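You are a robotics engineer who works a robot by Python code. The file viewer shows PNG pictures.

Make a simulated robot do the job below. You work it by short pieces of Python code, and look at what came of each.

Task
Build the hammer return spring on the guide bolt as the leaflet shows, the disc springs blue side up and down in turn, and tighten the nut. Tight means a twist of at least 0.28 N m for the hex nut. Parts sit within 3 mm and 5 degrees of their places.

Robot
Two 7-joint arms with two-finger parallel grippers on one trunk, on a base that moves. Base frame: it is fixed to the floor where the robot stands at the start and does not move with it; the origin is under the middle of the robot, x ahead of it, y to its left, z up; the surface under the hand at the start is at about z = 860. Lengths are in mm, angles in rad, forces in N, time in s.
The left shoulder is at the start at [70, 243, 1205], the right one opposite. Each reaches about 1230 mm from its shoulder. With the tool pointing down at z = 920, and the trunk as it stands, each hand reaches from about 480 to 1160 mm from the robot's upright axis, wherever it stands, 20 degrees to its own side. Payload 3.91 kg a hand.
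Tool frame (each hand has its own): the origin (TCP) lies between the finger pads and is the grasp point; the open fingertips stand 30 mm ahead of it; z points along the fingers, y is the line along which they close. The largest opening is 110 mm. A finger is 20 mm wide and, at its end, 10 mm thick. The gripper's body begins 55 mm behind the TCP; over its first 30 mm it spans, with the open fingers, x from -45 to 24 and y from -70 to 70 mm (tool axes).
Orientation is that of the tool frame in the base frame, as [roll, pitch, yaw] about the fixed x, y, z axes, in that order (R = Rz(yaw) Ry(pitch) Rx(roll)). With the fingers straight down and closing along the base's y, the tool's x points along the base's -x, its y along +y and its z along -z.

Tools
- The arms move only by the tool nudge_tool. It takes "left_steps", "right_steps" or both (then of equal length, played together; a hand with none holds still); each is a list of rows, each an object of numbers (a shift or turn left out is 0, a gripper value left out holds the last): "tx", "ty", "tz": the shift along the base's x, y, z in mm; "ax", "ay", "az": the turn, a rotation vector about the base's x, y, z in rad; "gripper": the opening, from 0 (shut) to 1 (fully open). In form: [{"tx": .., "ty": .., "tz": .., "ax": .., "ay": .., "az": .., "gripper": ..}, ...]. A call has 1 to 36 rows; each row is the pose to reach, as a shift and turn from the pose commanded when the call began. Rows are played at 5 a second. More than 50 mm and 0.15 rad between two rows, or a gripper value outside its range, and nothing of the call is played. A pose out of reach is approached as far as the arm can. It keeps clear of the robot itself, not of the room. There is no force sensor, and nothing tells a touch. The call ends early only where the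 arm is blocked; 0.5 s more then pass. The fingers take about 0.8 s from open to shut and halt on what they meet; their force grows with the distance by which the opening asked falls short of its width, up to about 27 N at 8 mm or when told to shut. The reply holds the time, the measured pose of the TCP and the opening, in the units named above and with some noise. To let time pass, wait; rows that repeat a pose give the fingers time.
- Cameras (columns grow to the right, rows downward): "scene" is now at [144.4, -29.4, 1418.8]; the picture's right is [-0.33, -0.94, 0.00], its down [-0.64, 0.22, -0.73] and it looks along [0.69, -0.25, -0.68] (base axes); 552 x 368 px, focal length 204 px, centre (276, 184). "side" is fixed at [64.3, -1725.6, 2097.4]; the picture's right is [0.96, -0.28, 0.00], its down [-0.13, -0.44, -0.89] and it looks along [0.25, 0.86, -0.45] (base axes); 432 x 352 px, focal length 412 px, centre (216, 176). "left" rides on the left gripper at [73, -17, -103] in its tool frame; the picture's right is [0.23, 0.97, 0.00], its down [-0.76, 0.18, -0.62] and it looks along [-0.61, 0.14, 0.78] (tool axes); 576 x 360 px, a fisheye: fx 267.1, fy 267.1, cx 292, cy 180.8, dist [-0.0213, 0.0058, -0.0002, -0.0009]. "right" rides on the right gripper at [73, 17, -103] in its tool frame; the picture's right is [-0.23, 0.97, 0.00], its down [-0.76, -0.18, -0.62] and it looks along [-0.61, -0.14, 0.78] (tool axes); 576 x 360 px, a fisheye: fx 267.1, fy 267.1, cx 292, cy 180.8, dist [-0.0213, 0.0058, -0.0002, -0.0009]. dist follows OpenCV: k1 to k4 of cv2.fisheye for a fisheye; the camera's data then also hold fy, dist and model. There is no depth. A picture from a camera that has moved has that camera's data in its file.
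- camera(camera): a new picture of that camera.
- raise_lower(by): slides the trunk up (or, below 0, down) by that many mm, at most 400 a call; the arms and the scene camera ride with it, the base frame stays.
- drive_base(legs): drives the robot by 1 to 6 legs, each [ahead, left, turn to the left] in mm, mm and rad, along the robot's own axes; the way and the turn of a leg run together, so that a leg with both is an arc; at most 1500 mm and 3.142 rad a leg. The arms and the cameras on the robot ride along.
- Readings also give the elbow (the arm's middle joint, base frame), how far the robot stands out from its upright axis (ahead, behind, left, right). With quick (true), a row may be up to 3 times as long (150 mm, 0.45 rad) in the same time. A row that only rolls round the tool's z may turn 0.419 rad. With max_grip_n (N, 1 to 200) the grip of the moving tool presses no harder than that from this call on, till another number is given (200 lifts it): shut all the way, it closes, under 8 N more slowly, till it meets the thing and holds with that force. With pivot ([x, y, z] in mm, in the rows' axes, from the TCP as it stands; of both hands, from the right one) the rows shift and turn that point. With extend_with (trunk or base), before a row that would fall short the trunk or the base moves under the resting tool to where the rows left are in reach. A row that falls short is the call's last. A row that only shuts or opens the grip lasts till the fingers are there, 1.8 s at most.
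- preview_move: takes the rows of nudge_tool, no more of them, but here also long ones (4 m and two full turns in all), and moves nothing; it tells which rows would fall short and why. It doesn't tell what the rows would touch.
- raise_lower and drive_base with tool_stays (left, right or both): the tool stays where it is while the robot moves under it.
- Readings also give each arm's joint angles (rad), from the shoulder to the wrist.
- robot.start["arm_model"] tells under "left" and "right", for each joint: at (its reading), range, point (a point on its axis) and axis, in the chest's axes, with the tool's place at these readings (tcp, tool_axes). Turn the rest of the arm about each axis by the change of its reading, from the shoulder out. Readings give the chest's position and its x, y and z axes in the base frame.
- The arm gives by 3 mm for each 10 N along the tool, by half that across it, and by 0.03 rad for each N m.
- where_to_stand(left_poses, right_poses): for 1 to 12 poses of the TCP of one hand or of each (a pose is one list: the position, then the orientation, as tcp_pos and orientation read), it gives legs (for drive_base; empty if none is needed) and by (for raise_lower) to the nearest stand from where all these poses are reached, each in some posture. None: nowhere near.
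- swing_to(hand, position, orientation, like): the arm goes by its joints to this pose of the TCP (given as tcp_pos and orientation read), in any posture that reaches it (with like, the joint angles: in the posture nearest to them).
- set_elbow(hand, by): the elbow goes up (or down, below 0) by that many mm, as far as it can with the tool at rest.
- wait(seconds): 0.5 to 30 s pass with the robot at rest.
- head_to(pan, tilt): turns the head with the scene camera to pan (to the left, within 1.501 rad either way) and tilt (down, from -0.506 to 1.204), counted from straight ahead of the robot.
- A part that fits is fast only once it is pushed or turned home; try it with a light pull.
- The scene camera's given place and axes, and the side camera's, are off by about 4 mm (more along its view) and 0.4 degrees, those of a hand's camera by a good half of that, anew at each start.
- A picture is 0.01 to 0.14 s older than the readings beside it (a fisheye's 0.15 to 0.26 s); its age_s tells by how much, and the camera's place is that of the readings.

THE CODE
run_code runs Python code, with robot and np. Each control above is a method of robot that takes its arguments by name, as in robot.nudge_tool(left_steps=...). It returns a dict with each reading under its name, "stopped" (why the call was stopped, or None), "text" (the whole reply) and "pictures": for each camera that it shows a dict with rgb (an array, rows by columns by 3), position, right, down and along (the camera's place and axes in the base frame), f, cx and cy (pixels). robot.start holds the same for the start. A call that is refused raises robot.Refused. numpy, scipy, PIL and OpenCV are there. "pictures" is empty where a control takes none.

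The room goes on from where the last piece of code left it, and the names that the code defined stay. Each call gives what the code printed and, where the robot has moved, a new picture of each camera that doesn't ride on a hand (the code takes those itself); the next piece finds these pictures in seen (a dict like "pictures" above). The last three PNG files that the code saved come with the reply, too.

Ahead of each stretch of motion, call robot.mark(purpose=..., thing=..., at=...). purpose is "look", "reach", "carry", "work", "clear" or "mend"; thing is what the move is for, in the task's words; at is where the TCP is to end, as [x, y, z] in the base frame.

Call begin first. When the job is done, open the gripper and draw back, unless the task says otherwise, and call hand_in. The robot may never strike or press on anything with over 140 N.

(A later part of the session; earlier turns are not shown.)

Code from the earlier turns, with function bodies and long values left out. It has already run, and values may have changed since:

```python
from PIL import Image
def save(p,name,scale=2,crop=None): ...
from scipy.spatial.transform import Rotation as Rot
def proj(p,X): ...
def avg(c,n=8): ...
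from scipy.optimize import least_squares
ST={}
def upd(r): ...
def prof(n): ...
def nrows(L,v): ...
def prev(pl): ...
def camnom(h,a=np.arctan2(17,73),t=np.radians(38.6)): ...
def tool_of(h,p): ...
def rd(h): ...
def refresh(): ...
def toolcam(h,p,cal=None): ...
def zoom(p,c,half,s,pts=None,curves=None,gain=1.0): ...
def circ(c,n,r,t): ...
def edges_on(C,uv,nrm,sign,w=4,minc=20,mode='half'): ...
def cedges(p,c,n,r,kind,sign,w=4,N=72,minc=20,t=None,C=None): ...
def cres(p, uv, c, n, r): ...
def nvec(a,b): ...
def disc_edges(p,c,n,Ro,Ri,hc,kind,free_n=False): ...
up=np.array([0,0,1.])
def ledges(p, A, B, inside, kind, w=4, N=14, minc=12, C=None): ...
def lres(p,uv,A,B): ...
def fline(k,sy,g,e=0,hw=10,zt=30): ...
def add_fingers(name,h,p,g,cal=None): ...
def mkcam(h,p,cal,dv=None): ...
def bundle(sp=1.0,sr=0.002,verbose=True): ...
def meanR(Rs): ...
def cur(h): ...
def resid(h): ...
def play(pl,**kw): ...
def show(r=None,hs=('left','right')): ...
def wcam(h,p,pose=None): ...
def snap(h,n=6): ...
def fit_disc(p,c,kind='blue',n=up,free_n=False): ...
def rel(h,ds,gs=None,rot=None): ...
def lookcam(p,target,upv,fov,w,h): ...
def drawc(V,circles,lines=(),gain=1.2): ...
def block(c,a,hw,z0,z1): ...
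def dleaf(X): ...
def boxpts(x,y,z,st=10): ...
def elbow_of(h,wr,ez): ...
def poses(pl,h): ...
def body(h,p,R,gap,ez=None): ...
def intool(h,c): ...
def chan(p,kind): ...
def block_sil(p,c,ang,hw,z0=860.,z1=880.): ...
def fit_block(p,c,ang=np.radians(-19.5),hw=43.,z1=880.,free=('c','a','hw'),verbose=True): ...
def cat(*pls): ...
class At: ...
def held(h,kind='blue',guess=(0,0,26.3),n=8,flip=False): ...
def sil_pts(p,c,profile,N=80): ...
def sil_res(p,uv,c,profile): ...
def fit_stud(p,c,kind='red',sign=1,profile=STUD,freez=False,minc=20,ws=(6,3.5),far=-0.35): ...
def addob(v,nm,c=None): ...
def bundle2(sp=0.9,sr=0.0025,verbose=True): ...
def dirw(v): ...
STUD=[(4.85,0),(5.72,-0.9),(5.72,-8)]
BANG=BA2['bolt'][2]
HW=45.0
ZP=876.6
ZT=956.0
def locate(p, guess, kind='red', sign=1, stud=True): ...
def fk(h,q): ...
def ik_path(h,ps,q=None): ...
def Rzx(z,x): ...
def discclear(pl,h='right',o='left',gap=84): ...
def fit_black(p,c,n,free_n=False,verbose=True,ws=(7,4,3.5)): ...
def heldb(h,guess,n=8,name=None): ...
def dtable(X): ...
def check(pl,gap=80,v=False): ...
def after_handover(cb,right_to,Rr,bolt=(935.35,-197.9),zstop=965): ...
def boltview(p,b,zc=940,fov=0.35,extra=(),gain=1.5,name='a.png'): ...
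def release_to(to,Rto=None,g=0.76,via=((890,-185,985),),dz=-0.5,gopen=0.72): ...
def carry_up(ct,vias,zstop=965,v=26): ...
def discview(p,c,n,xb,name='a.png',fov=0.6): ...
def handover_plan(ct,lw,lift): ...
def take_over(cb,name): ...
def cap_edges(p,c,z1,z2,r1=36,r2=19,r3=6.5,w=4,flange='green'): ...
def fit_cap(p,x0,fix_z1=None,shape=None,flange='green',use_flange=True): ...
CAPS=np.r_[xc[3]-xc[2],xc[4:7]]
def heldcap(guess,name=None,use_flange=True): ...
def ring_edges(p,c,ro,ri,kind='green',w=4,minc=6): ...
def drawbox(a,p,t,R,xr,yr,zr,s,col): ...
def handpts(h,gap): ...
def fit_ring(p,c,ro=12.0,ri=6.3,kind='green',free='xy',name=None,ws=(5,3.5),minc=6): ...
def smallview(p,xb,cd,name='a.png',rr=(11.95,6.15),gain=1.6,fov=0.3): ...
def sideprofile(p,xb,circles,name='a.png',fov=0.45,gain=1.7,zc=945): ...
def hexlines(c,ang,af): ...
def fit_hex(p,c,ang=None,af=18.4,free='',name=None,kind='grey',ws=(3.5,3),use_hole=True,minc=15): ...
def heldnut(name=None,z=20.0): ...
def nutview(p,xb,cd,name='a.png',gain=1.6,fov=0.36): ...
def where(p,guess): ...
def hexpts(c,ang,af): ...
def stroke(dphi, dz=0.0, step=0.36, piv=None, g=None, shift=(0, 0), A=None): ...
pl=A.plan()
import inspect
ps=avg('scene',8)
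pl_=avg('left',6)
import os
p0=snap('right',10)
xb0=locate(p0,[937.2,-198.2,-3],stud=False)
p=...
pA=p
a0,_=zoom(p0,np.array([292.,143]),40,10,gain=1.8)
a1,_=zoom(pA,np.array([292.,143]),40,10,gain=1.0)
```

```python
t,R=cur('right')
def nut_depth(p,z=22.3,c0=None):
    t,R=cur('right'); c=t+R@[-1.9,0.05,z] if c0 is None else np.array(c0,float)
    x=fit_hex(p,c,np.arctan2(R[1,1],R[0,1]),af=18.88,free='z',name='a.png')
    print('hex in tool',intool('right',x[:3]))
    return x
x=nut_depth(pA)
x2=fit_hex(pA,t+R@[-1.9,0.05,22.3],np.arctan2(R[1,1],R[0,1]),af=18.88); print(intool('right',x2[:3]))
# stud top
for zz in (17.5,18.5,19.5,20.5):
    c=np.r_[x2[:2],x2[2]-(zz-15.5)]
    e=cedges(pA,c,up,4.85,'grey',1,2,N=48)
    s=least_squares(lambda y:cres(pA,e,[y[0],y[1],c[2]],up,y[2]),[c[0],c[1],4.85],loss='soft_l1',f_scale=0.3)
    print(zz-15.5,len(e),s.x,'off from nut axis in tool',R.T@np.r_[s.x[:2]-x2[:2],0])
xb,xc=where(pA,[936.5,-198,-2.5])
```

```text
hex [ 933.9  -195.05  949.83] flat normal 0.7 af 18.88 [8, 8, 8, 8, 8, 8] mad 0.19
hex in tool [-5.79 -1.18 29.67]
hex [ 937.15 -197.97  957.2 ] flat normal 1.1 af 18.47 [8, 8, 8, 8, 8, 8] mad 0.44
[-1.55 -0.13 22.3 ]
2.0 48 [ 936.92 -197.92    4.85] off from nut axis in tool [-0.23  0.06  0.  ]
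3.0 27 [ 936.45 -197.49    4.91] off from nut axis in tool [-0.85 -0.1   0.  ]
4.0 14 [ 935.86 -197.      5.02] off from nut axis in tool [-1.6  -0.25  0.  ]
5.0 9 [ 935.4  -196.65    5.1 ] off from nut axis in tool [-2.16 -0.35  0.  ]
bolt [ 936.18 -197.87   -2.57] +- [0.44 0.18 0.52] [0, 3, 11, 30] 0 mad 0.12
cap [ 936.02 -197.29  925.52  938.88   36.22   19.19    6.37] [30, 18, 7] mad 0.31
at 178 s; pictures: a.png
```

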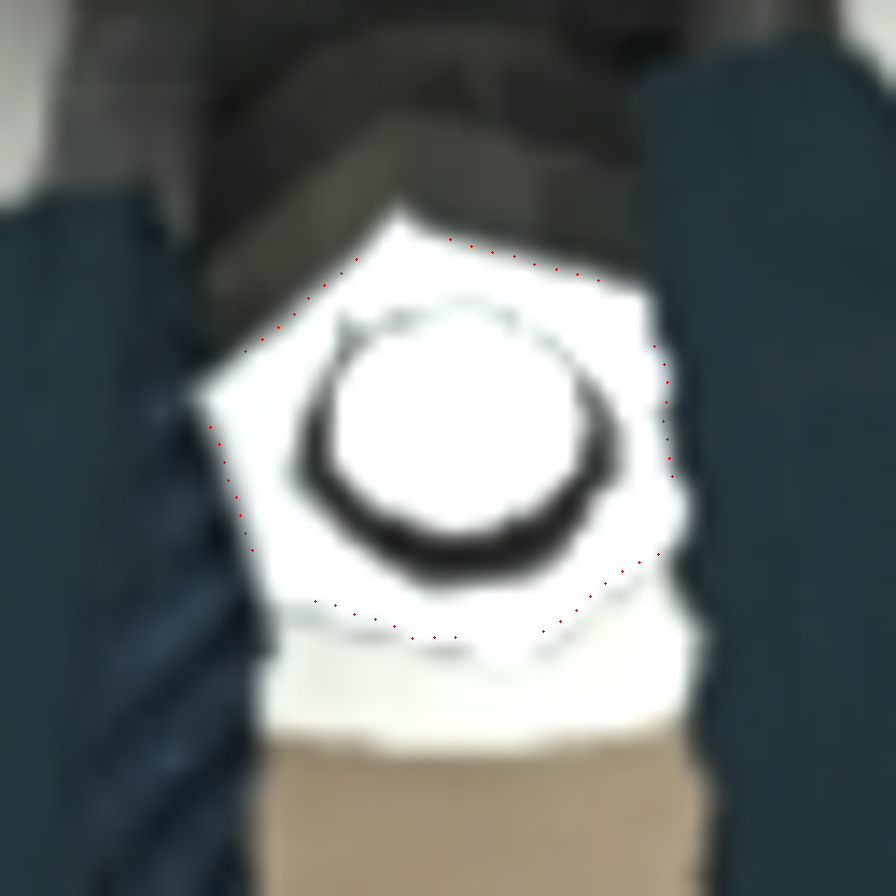

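```python
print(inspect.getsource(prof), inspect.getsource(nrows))
AX=np.array([937.1,-198.1])
def addrow(A,g=None,n=1):
    for _ in range(n):
        x=dict(A.rows['right'][-1]) if A.rows['right'] else dict(tx=0.,ty=0.,tz=0.,ax=0.,ay=0.,az=0.)
        if g is not None: x['gripper']=g
        t,R=A.pose['right']; A.put('right',t,R,x.get('gripper')); A.rows['right'][-1].update(x)
    return A
def cycle(zs,dz=-1.2,turn=-240,back=240,gopen=0.29,step=0.33,hold=1):
    A=At(); addrow(A,gopen); t,R=cur('right')
    stroke(back,zs-t[2],0.40,None,gopen,shift=AX-t[:2],A=A); addrow(A,0.0)
    stroke(turn,dz,step,None,0.0,A=A); addrow(A,None,hold)
    return A.plan()
pl=cycle(977.0)
print(len(pl['right_steps']))
for x in pl['right_steps']: print({k:round(v,3) for k,v in x.items()})
prev(pl); check(pl,32);
```

```text
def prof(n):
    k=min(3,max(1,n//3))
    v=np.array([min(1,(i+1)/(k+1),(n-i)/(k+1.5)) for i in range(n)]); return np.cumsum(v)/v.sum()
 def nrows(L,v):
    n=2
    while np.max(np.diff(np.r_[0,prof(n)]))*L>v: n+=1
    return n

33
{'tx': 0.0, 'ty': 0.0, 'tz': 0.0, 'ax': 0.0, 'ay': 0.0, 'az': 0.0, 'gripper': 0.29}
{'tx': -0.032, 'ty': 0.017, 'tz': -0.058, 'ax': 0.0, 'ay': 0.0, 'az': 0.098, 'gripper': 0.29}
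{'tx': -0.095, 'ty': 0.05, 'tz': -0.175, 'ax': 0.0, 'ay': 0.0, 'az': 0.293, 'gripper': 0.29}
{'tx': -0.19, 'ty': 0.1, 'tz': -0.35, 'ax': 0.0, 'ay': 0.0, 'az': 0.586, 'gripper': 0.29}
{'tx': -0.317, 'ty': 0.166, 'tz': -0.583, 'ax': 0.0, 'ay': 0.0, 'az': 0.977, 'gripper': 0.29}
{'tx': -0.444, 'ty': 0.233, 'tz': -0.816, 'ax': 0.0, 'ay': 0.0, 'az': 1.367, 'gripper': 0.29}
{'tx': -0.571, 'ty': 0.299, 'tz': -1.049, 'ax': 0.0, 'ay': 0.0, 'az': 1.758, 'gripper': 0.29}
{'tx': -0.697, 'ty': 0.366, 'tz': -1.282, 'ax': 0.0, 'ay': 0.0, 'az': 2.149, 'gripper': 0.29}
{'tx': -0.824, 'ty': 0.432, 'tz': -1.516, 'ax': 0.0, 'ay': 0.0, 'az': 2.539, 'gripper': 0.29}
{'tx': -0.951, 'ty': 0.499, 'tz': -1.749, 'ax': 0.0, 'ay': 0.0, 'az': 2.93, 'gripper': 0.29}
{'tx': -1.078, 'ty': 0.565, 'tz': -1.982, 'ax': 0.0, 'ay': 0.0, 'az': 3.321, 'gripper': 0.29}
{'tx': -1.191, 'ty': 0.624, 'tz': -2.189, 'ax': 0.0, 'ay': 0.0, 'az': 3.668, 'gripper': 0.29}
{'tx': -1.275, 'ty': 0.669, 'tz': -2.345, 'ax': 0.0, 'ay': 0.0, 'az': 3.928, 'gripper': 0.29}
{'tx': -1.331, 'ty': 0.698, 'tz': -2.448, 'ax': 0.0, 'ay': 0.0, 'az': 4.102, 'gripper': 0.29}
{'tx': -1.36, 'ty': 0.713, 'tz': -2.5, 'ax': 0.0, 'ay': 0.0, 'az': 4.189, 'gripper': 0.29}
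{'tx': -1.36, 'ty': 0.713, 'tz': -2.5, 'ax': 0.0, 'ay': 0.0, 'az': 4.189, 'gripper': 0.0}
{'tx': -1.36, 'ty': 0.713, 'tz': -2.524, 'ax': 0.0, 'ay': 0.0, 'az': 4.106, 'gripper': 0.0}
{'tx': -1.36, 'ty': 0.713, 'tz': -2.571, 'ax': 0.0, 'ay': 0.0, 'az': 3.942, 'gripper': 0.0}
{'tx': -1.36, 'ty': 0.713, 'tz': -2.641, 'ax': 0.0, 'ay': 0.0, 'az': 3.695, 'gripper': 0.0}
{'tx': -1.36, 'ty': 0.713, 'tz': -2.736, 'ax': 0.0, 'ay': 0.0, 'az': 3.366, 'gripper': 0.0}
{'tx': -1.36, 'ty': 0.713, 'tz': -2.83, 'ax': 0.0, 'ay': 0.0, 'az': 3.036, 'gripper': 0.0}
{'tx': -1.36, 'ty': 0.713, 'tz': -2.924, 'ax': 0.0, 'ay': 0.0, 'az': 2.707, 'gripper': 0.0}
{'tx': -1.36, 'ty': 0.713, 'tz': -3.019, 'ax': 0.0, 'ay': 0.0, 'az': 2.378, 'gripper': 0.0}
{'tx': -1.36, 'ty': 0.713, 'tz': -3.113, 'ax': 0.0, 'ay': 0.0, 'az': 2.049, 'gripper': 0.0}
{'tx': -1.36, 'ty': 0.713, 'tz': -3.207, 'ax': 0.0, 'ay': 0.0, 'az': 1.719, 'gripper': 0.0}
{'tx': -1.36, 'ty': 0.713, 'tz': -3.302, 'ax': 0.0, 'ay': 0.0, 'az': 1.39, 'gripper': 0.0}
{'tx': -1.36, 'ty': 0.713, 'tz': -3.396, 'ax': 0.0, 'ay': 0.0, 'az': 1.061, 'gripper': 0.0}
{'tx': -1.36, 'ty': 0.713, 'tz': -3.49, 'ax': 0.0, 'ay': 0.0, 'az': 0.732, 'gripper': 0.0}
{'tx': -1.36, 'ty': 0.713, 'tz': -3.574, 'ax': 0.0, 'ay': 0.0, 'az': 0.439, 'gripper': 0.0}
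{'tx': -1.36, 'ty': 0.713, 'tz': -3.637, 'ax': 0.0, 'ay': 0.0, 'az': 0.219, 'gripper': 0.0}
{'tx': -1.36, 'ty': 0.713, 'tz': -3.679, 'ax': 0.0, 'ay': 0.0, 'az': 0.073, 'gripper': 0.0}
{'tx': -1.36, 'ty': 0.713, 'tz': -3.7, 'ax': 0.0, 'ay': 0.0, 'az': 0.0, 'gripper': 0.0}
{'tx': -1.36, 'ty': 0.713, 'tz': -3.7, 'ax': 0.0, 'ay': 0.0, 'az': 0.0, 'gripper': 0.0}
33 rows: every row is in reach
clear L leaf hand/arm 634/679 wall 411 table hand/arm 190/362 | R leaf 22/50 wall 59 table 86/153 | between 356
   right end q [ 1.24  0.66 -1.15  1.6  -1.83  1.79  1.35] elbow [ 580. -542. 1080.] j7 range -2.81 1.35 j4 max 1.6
at 178 s; pictures: scene, side
```

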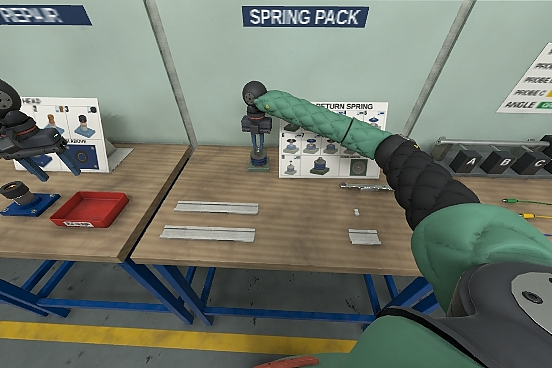

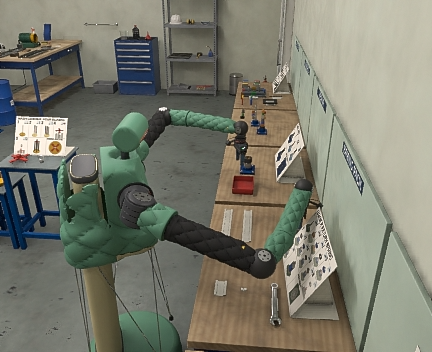

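```python
def backplan(zs,back=240,gopen=0.29,hold=1,ax=None):
    A=At(); addrow(A,gopen); t,R=cur('right')
    stroke(back,zs-t[2],0.40,None,gopen,shift=(AX if ax is None else np.array(ax))-t[:2],A=A); addrow(A,None,hold); return A.plan()
def turnplan(turn=-240,dz=-1.2,step=0.33,hold=1):
    A=At(); addrow(A,0.0); stroke(turn,dz,step,None,0.0,A=A); addrow(A,None,hold); return A.plan()
robot.mark(purpose='work',thing='hex nut',at=[937,-198,977])
r=play(backplan(977.0),max_grip_n=200); show(r,['right'])
p=snap('right',10); save(p,'a.png',2)
xb=locate(p,[937.2,-198.2,-1],stud=False)
a0,_=zoom(p,np.array([292.,143]),45,10,gain=1.8); Image.fromarray(a0).save('b.png')
```

```text
right cmd [ 937.1 -198.1  977. ] z [0.0, 0.0, -1.0] phi 212.0 gap 31.3 q [1.391, 0.7, -1.372, 1.609, -1.716, 1.648, -2.817] elb [580.8, -563.1, 1138.0]
   meas-cmd cam [ 0.1  1.3  1.4  0.1 -1.9  6.3] read [-1.2  0.3  1.7  2.2 -4.5  7.1]
t 182.0 chest [91.8, 1.6, 1208.8]
bolt [ 937.18 -197.83   -1.  ] +- [0.34 0.31 0.99] [5, 30, 8, 30] 0 mad 0.21
at 182 s; pictures: scene, side, a.png, b.png
```

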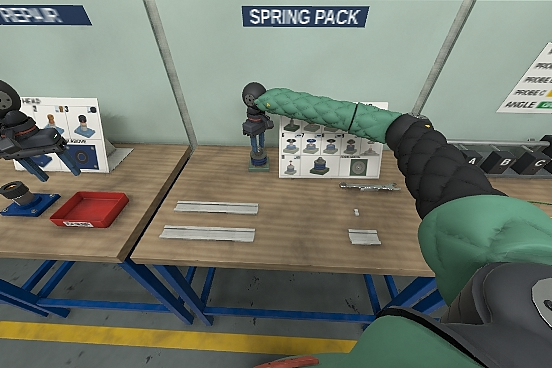

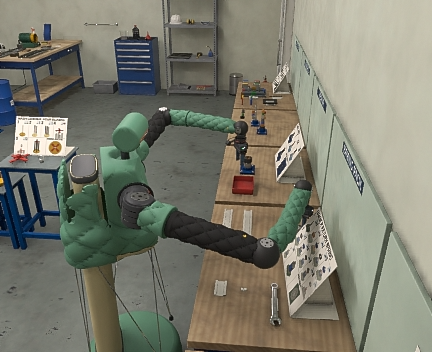

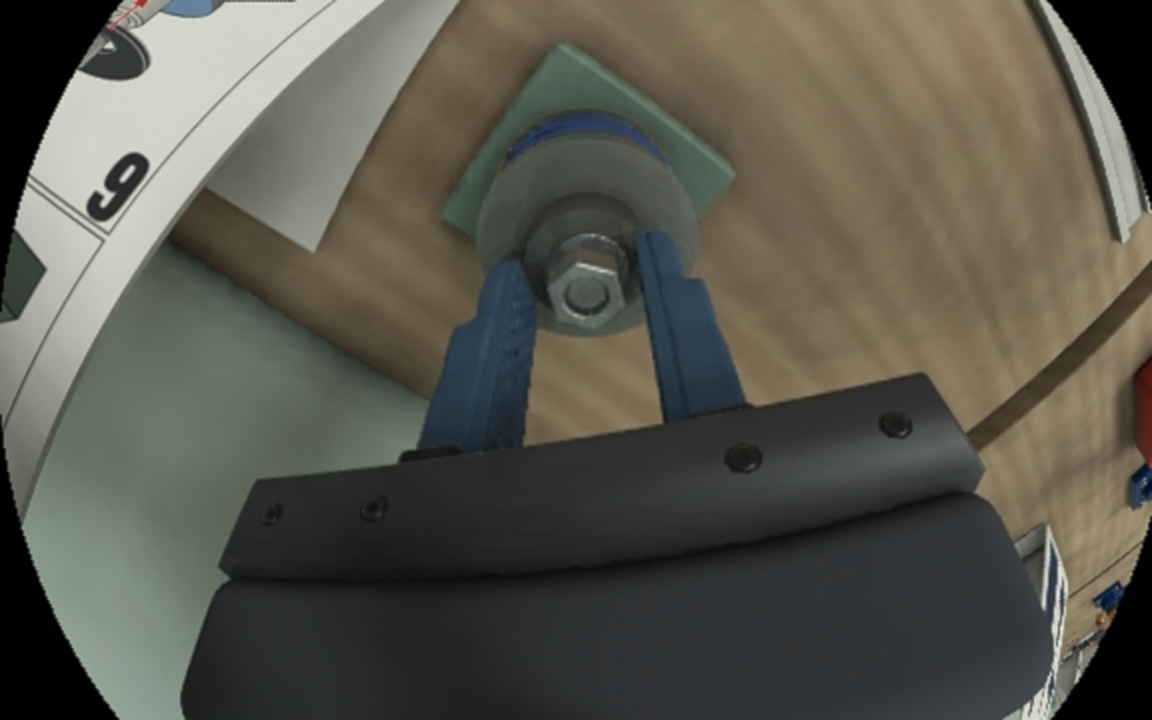

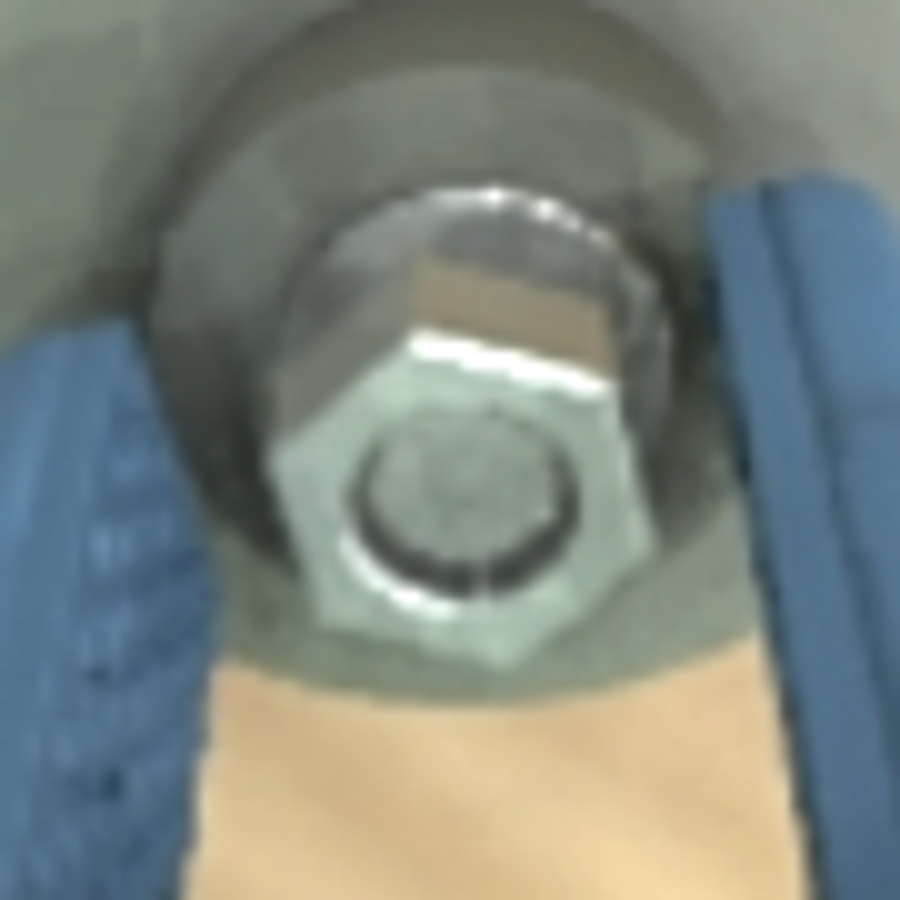

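```python
def nut_z(p,xb,z0,name=None,af=18.9):
    # nut on the bolt axis (xb), free top height and angle
    C=chan(p,'grey'); t,R=cur('right'); ang=np.arctan2(R[1,1],R[0,1]); x=np.array([xb[0],xb[1],z0+xb[2],ang])
    for w in (3.5,2.5):
        E=[ledges(p,A,B,I,None,w=w,N=8,minc=10,C=C) for A,B,I in hexlines(x[:3],x[3],af)]
        x0=x.copy()
        f=lambda x:np.concatenate([lres(p,e,A,B) for e,(A,B,I) in zip(E,hexlines(x[:3],x[3],af))]+[(x[:2]-xb[:2])*3,[(x[2]-x0[2])*0.02,(x[3]-x0[3])*0.1]])
        s=least_squares(f,x,loss='soft_l1',f_scale=0.3); x=s.x
    print('nut top true z %.2f'%(x[2]-xb[2]),'xy off',(x[:2]-xb[:2]).round(2),'angle off %.1f'%np.degrees(x[3]-ang),[len(e) for e in E],'mad %.2f'%np.median(np.abs(s.fun)))
    if name:
        a,_=zoom(p,proj(p,x[:3]),32,14,curves=[e for e in E if len(e)]+[proj(p,circ([x[0],x[1],ZT+xb[2]],up,4.85,np.linspace(0,6.28,30)))],gain=1.6); Image.fromarray(a).save(name)
    return x
pB=p; xbB=xb
x=nut_z(p,xb,959,'a.png')
xb2,xc=where(p,xb)
x=nut_z(p,np.r_[xc[:2],xc[2]-927.3],959)
```

```text
nut top true z 960.22 xy off [-0.8   0.32] angle off 1.9 [8, 8, 8, 8, 6, 8] mad 0.21
bolt [ 937.17 -197.83   -0.98] +- [0.35 0.31 1.  ] [5, 30, 8, 30] 0 mad 0.21
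cap [ 937.57 -196.73  926.13  939.5    36.22   19.19    6.37] [32, 46, 0] mad 0.26
nut top true z 959.49 xy off [-0.68 -0.56] angle off 1.7 [8, 8, 8, 8, 5, 8] mad 0.25
at 182 s; pictures: a.png
```

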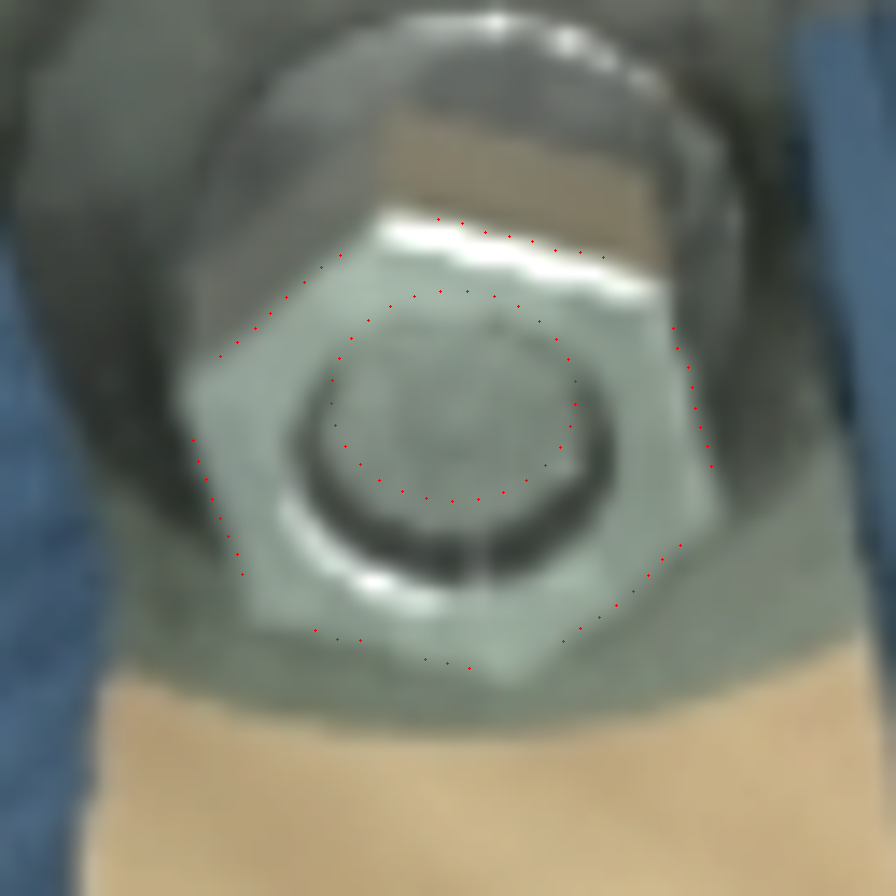

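```python
def meanres(h='right',n=8):
    out=[];q=[];g=[]
    for i in range(n):
        r=robot.camera(camera=h)
        if h+'_orientation' in r:
            t,R=cur(h); Rm=Rot.from_euler('xyz',r[h+'_orientation']).as_matrix()
            out.append(np.r_[np.array(r[h+'_tcp_pos'])-t,Rot.from_matrix(Rm@R.T).as_rotvec()*1000]); q.append(r[h+'_joint angles']); g.append(r[h+'_finger_gap'])
    if out: print('mean res',np.mean(out,0).round(1),'sd',np.std(out,0).round(1),'q',np.mean(q,0).round(4).tolist(),'gap %.2f'%np.mean(g))
    else: print('no readings',list(r.keys()))
robot.mark(purpose='work',thing='hex nut',at=[937,-198,976])
r=play(turnplan()); show(r,['right']); meanres()
p=snap('right',10); pC=p
xb=locate(p,[936.5,-198.0,-1],stud=False)
a0,_=zoom(p,np.array([292.,143]),45,10,gain=1.0); Image.fromarray(a0).save('b.png')
```

```text
right cmd [ 937.1 -198.1  975.8] z [0.0, 0.0, -1.0] phi 332.0 gap 18.4 q [1.23, 0.658, -1.134, 1.606, -1.845, 1.785, 1.349] elb [576.7, -548.7, 1076.9]
   meas-cmd cam [ 0.7 -0.1  1.   0.1 -0.6 -2.2] read [-1.2 -0.5  2.5  2.2 -3.5 -1.3]
t 186.0 chest [92.3, 1.6, 1208.8]
no readings ['stopped', 'text', 'taken', 'pictures']
bolt [ 933.6  -197.29   -2.33] +- [0.54 0.29 0.89] [0, 3, 10, 30] 0 mad 0.71
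at 186 s; pictures: scene, side, b.png
```

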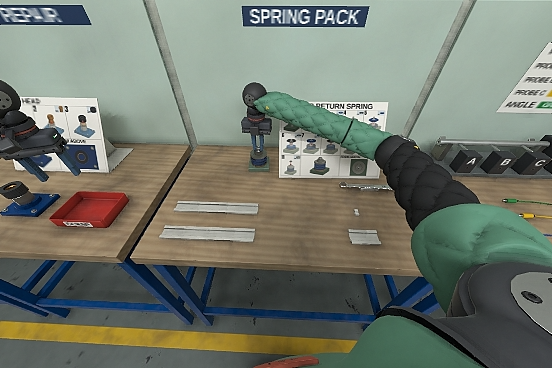

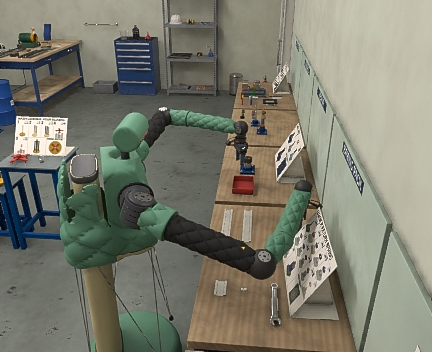

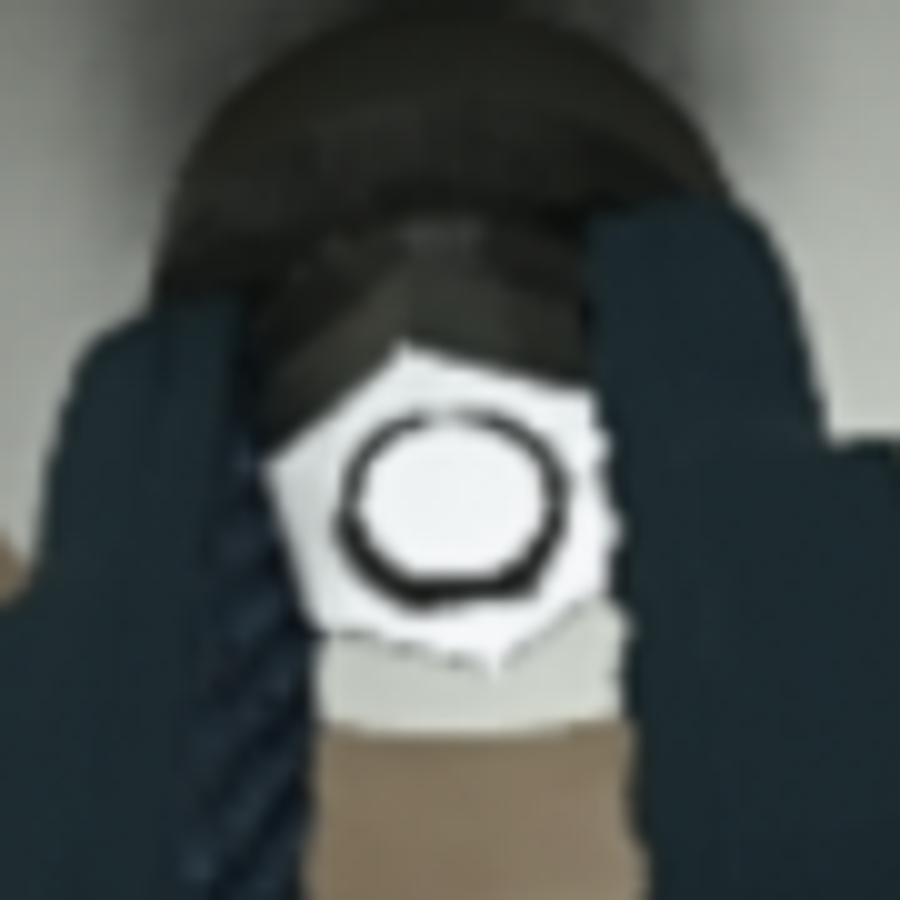

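```python
robot.mark(purpose='work',thing='hex nut',at=[937,-198,975.5])
r=play(backplan(976.5)); show(r,['right'])
p=snap('right',6); pD=p
r=play(turnplan()); show(r,['right'])
pE=snap('right',6)
xb=locate(pD,[937.2,-198.0,-1],stud=False); xbD=xb
x=nut_z(pD,xb,959,'a.png')
xb2,xc=where(pD,xb); x=nut_z(pD,np.r_[xc[:2],xc[2]-927.3],958.5)
a0,_=zoom(pD,np.array([292.,143]),45,9,gain=1.8);a1,_=zoom(pE,np.array([292.,143]),45,9,gain=1.0); Image.fromarray(np.hstack([a0,a1])).save('b.png')
```

```text
right cmd [ 937.1 -198.1  976.5] z [0.0, 0.0, -1.0] phi 212.0 gap 32.1 q [1.391, 0.698, -1.372, 1.606, -1.714, 1.651, -2.813] elb [578.4, -563.6, 1140.2]
   meas-cmd cam [-0.5 -0.   1.4 -3.5 -0.2  3.5] read [-1.3  0.   0.8 -4.1 -0.2  2.1]
t 189.6 chest [91.8, 1.6, 1208.8]
right cmd [ 937.1 -198.1  975.3] z [0.0, 0.0, -1.0] phi 332.0 gap 18.1 q [1.229, 0.656, -1.134, 1.606, -1.845, 1.785, 1.347] elb [575.8, -546.0, 1074.0]
   meas-cmd cam [ 0.4 -0.2  1.4  1.2 -1.8 -1.5] read [-1.5 -0.9  0.3  3.2 -1.7 -2.3]
t 194.4 chest [91.8, 1.5, 1208.8]
bolt [ 938.8  -199.04   -0.06] +- [0.54 0.31 0.99] [6, 29, 8, 30] 0 mad 0.43
nut top true z 959.04 xy off [0.04 0.11] angle off 2.2 [8, 0, 0, 8, 0, 0] mad 0.20
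bolt [ 939.07 -199.07   -0.48] +- [0.56 0.36 1.09] [6, 24, 7, 27] 0 mad 0.38
cap [ 938.31 -196.91  926.41  939.77   36.22   19.19    6.37] [29, 42, 0] mad 0.25
nut top true z 958.43 xy off [-0.81 -0.66] angle off 1.7 [8, 8, 6, 8, 8, 8] mad 0.20
at 194 s; pictures: scene, side, a.png, b.png
```

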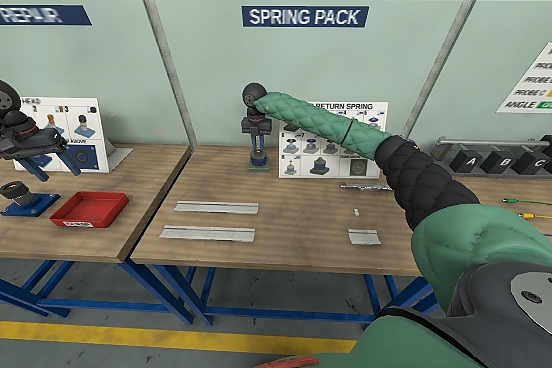

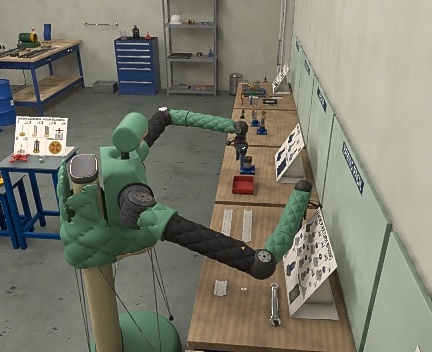

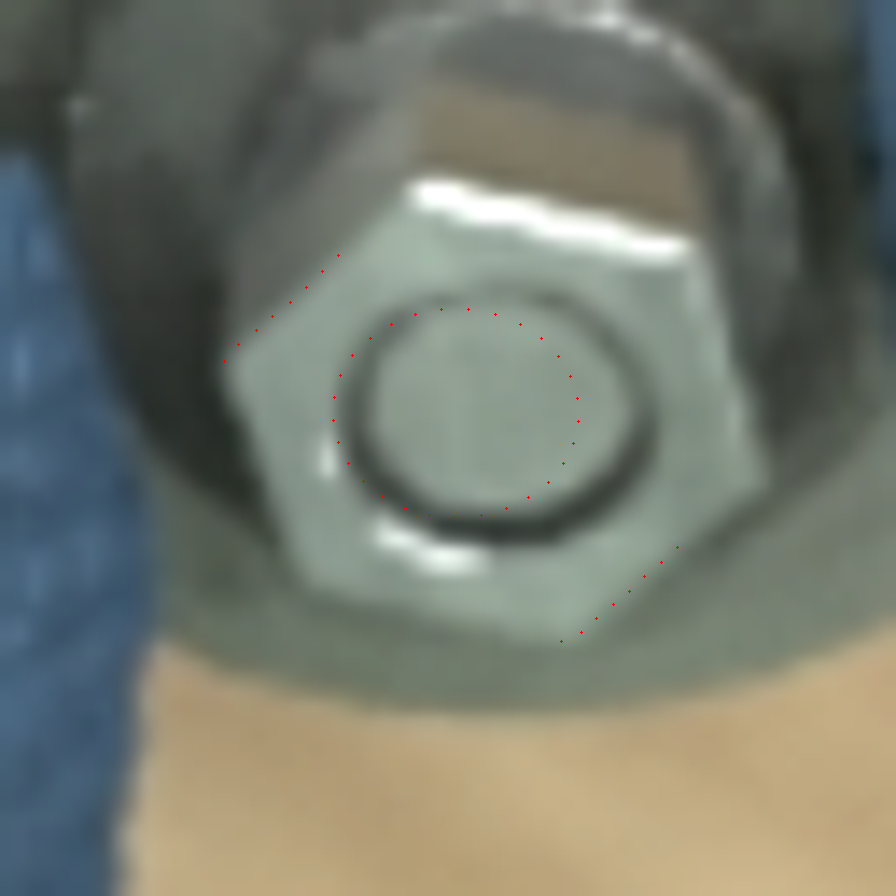

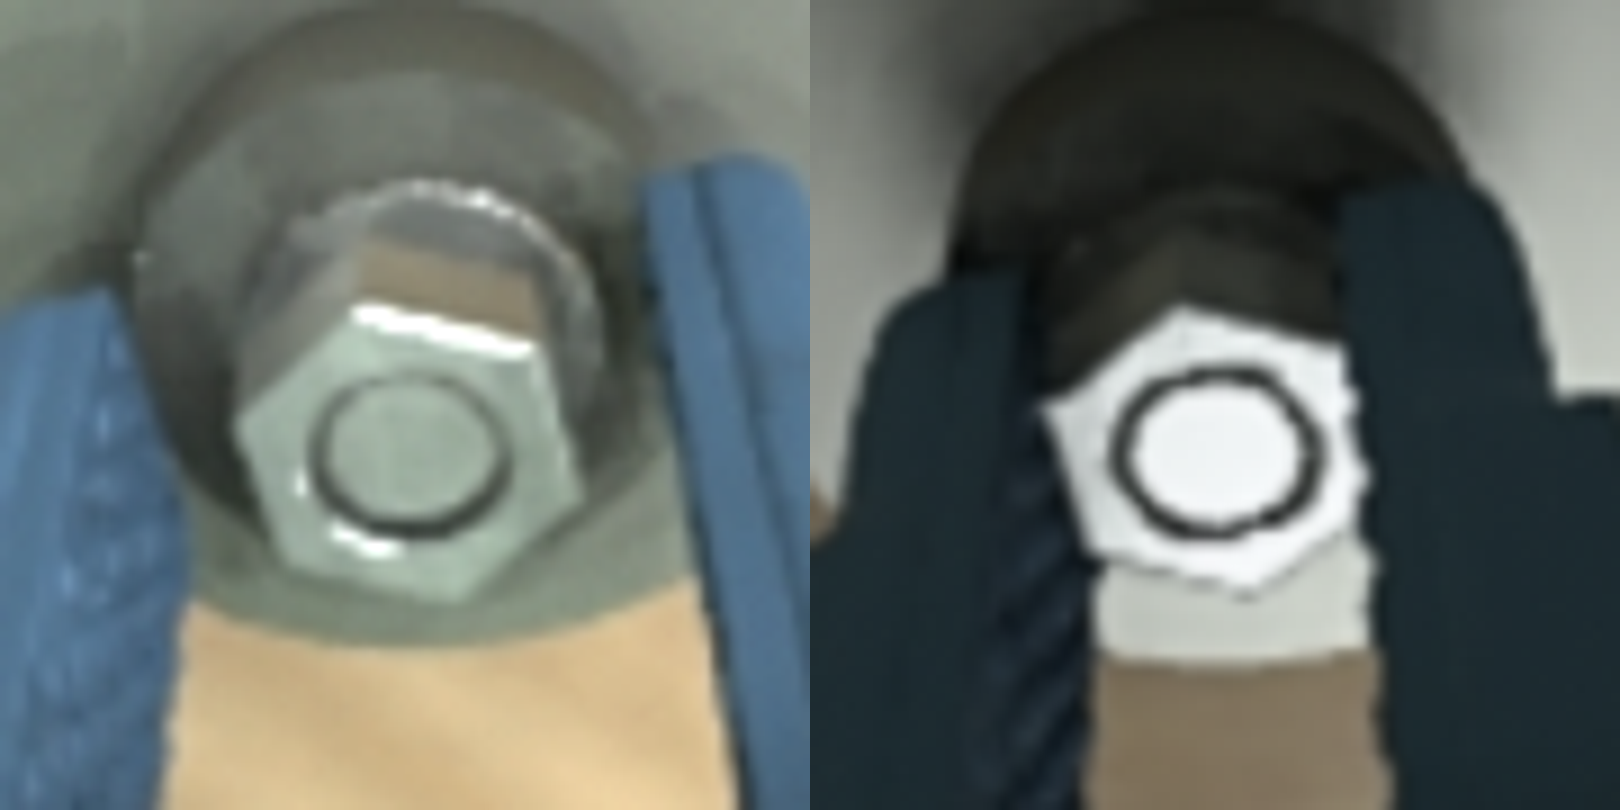

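```python
print(np.degrees(BANG),HW,ZP)
for nm,q,g in (('p0',p0,xb0),('pB',pB,xbB),('pD',pD,xbD)):
    print(nm); 
    try: fit_block(q,g[:2],BANG,HW,z1=ZP+g[2],free=('a',))
    except Exception as e: print(e)
Image.fromarray(np.vstack([pB['rgb'],pD['rgb']])).resize((1152,1440),Image.LANCZOS).save('a.png')
```

```text
-18.51358493611593 45.0 876.6
p0
block [ 937.47 -198.1 ] ang -18.44 hw 45.00 dz 0.00 [5, 30, 8, 30] mad 0.12
pB
block [ 936.92 -197.46] ang -17.39 hw 45.00 dz 0.00 [5, 30, 8, 30] mad 0.13
pD
block [ 938.05 -197.56] ang -15.56 hw 45.00 dz -0.00 [5, 30, 9, 30] mad 0.11
at 194 s; pictures: a.png
```

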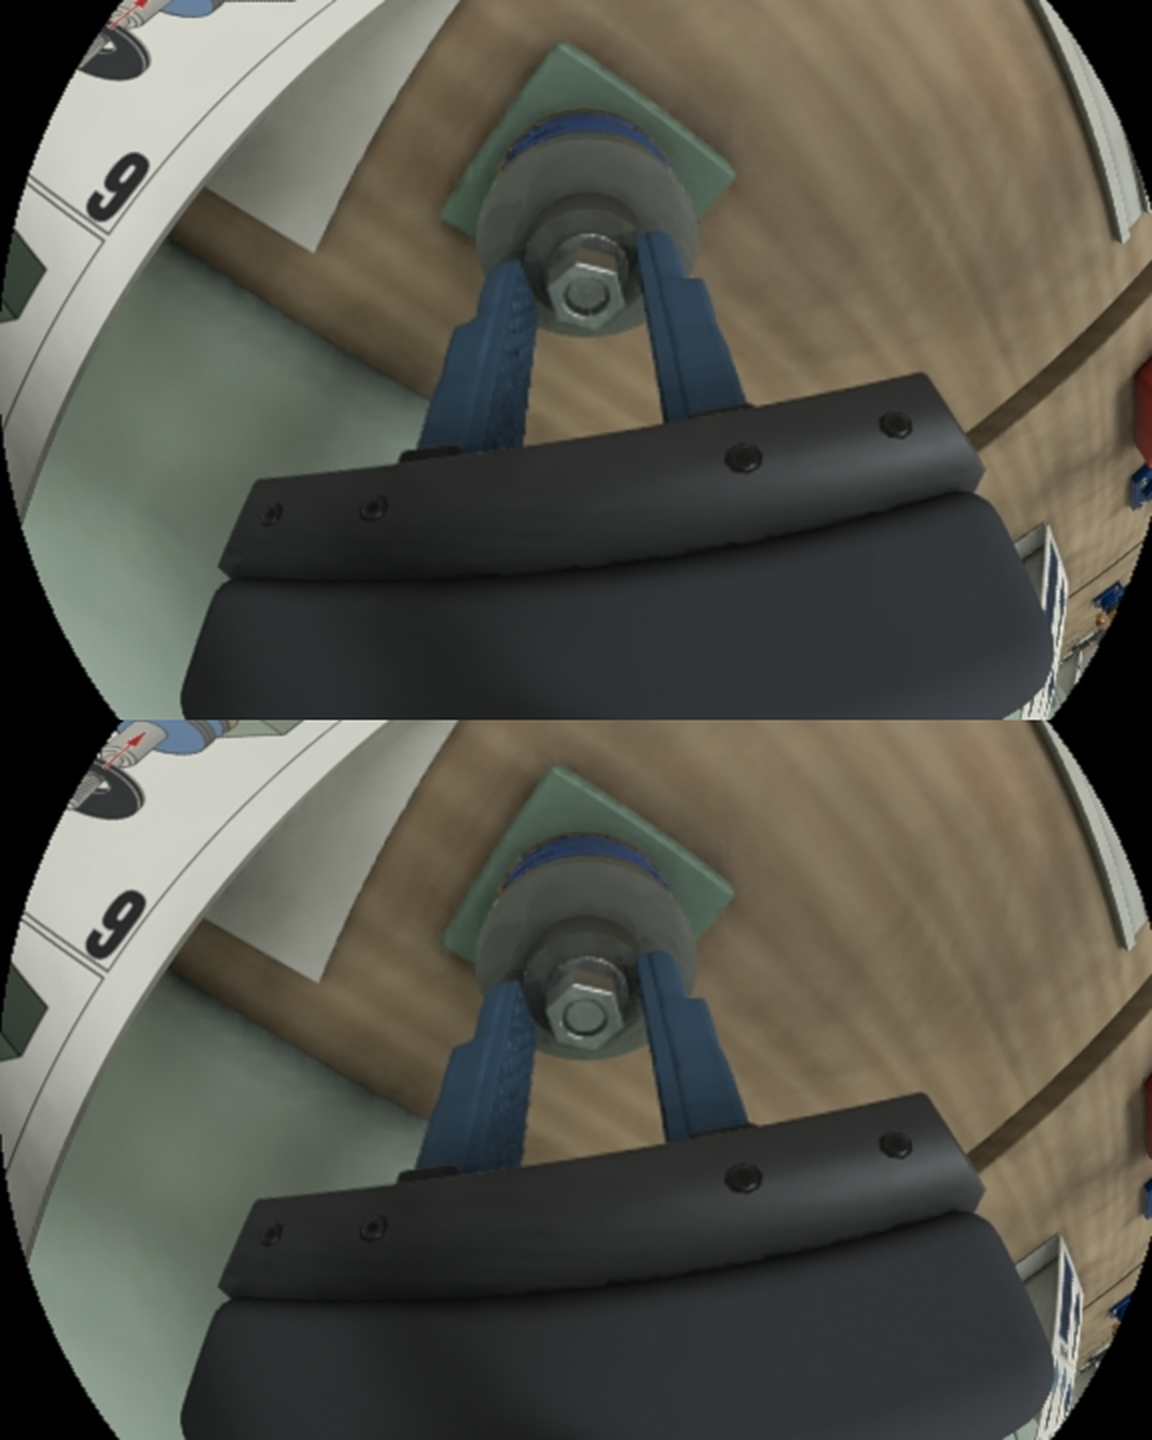

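```python
def cycle(zs,dz=-1.2,turn=-240,back=240,gopen=0.29,step=0.33,hold=1):
    A=At(); addrow(A,gopen); t,R=cur('right')
    stroke(back,zs-t[2],0.40,None,gopen,shift=AX-t[:2],A=A); addrow(A,None); addrow(A,0.0)
    stroke(turn,dz,step,None,0.0,A=A); addrow(A,None,hold)
    return A.plan()
robot.mark(purpose='work',thing='hex nut',at=[937,-198,975])
r=play(cycle(976.2,hold=0)); show(r,['right'])
if not r['stopped'] and ST['right_finger_gap']<19.2:
    r=play(cycle(976.0,hold=2)); show(r,['right'])
pF=snap('right',8)
a1,_=zoom(pF,np.array([292.,143]),45,10,gain=1.0); Image.fromarray(a1).save('b.png'); save(pF,'a.png',2)
```

```text
right cmd [ 937.1 -198.1  975. ] z [0.0, 0.0, -1.0] phi 332.0 gap 18.1 q [1.229, 0.656, -1.136, 1.604, -1.84, 1.789, 1.349] elb [577.6, -545.7, 1076.3]
   meas-cmd cam [-2.   0.8  0.5  0.7  6.5 -1.4] read [-2.   1.1  1.9 -0.4  7.  -1.3]
t 202.3 chest [91.7, 1.8, 1208.7]
right cmd [ 937.1 -198.1  974.8] z [0.0, 0.0, -1.0] phi 332.0 gap 18.1 q [1.246, 0.661, -1.157, 1.606, -1.827, 1.777, 1.354] elb [576.1, -549.0, 1079.2]
   meas-cmd cam [-1.7  0.9  0.8  0.2  0.3 -2.4] read [-1.6  0.9  1.8  0.4  2.  -1.3]
t 210.3 chest [91.1, 1.6, 1208.5]
at 210 s; pictures: scene, side, b.png, a.png
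```

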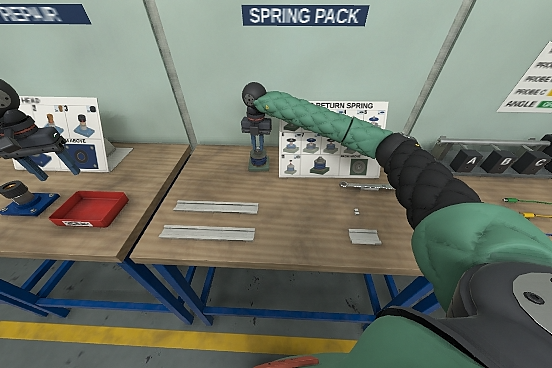

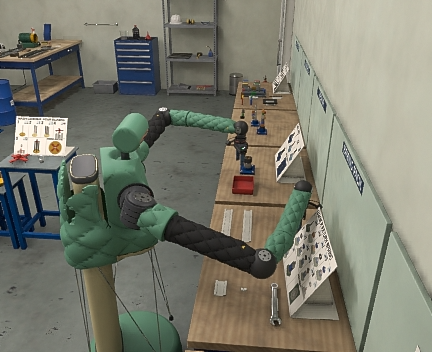

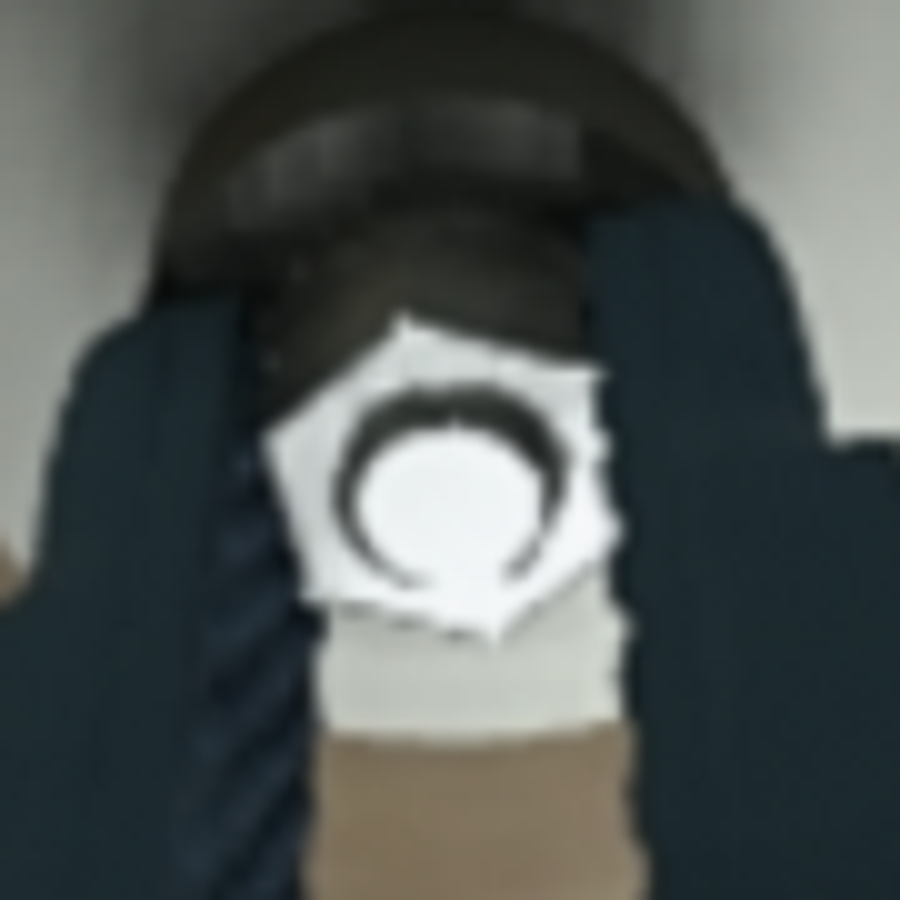

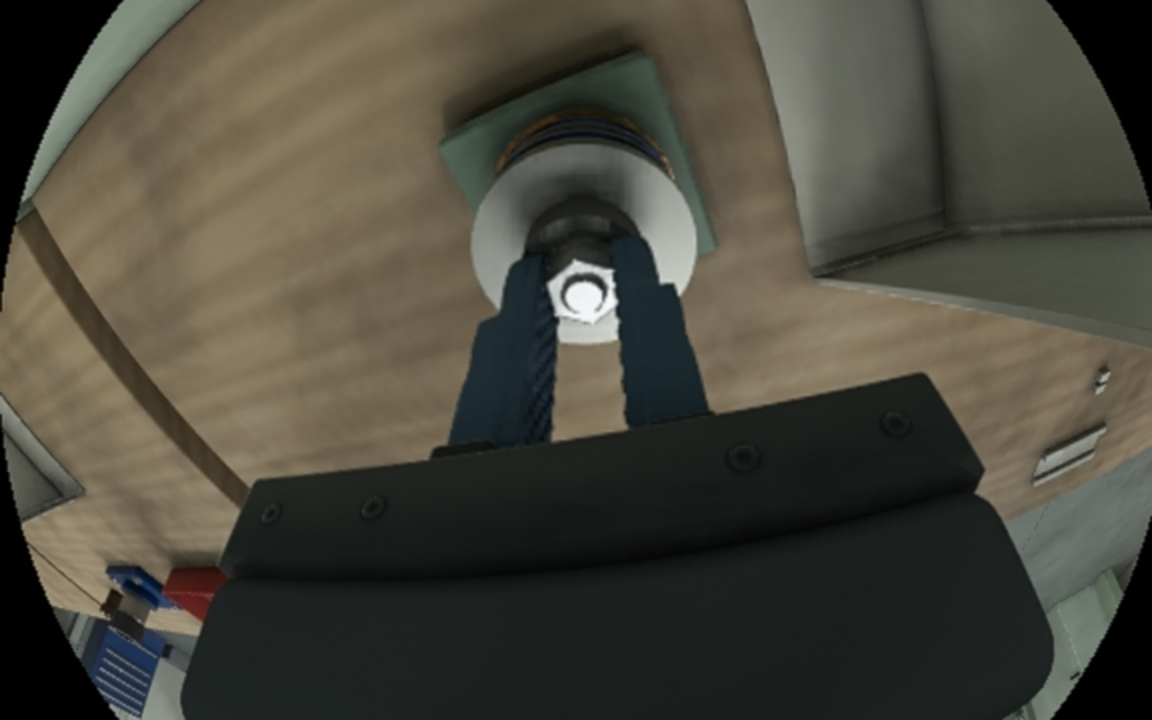

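```python
robot.mark(purpose='work',thing='hex nut',at=[937,-198,975.8])
r=play(backplan(975.8,hold=2)); show(r,['right'])
pG=snap('right',12)
xb=locate(pG,[937.2,-198.0,-1],stud=False); xbG=xb
fit_block(pG,xb[:2],BANG,HW,z1=ZP+xb[2],free=('a',))
xb2,xc=where(pG,xb); xg=np.r_[xc[:2],xc[2]-927.3]; x=nut_z(pG,xg,955,'a.png')
sideprofile(pG,np.r_[x[:2],xg[2]],[(943.3,12,(255,255,0)),(940.8,19.1,(0,255,0)),(x[2]-xg[2]-9.6,10.97,(255,0,0)),(x[2]-xg[2],10.97,(255,0,0))],name='b.png',fov=0.36)
```

```text
right cmd [ 937.1 -198.1  975.8] z [0.0, 0.0, -1.0] phi 212.0 gap 32.2 q [1.398, 0.698, -1.379, 1.607, -1.707, 1.646, -2.81] elb [584.4, -562.6, 1141.5]
   meas-cmd cam [-0.7  1.   0.6  2.   3.2 -1.2] read [-2.4  2.3  0.8  2.7  0.5  3.1]
t 214.0 chest [90.9, 1.7, 1208.6]
bolt [ 937.51 -198.92    0.21] +- [0.23 0.16 0.5 ] [5, 30, 8, 30] 0 mad 0.05
block [ 937.49 -198.84] ang -18.30 hw 45.00 dz 0.00 [5, 30, 8, 30] mad 0.06
bolt [ 937.5  -198.92    0.25] +- [0.23 0.16 0.5 ] [5, 30, 8, 30] 0 mad 0.05
cap [ 938.01 -197.95  926.43  939.79   36.23   19.17    6.37] [32, 46, 2] mad 0.27
nut top true z 955.51 xy off [-1.11 -0.6 ] angle off -0.4 [8, 8, 8, 8, 6, 8] mad 0.29
at 214 s; pictures: scene, side, a.png, b.png
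```

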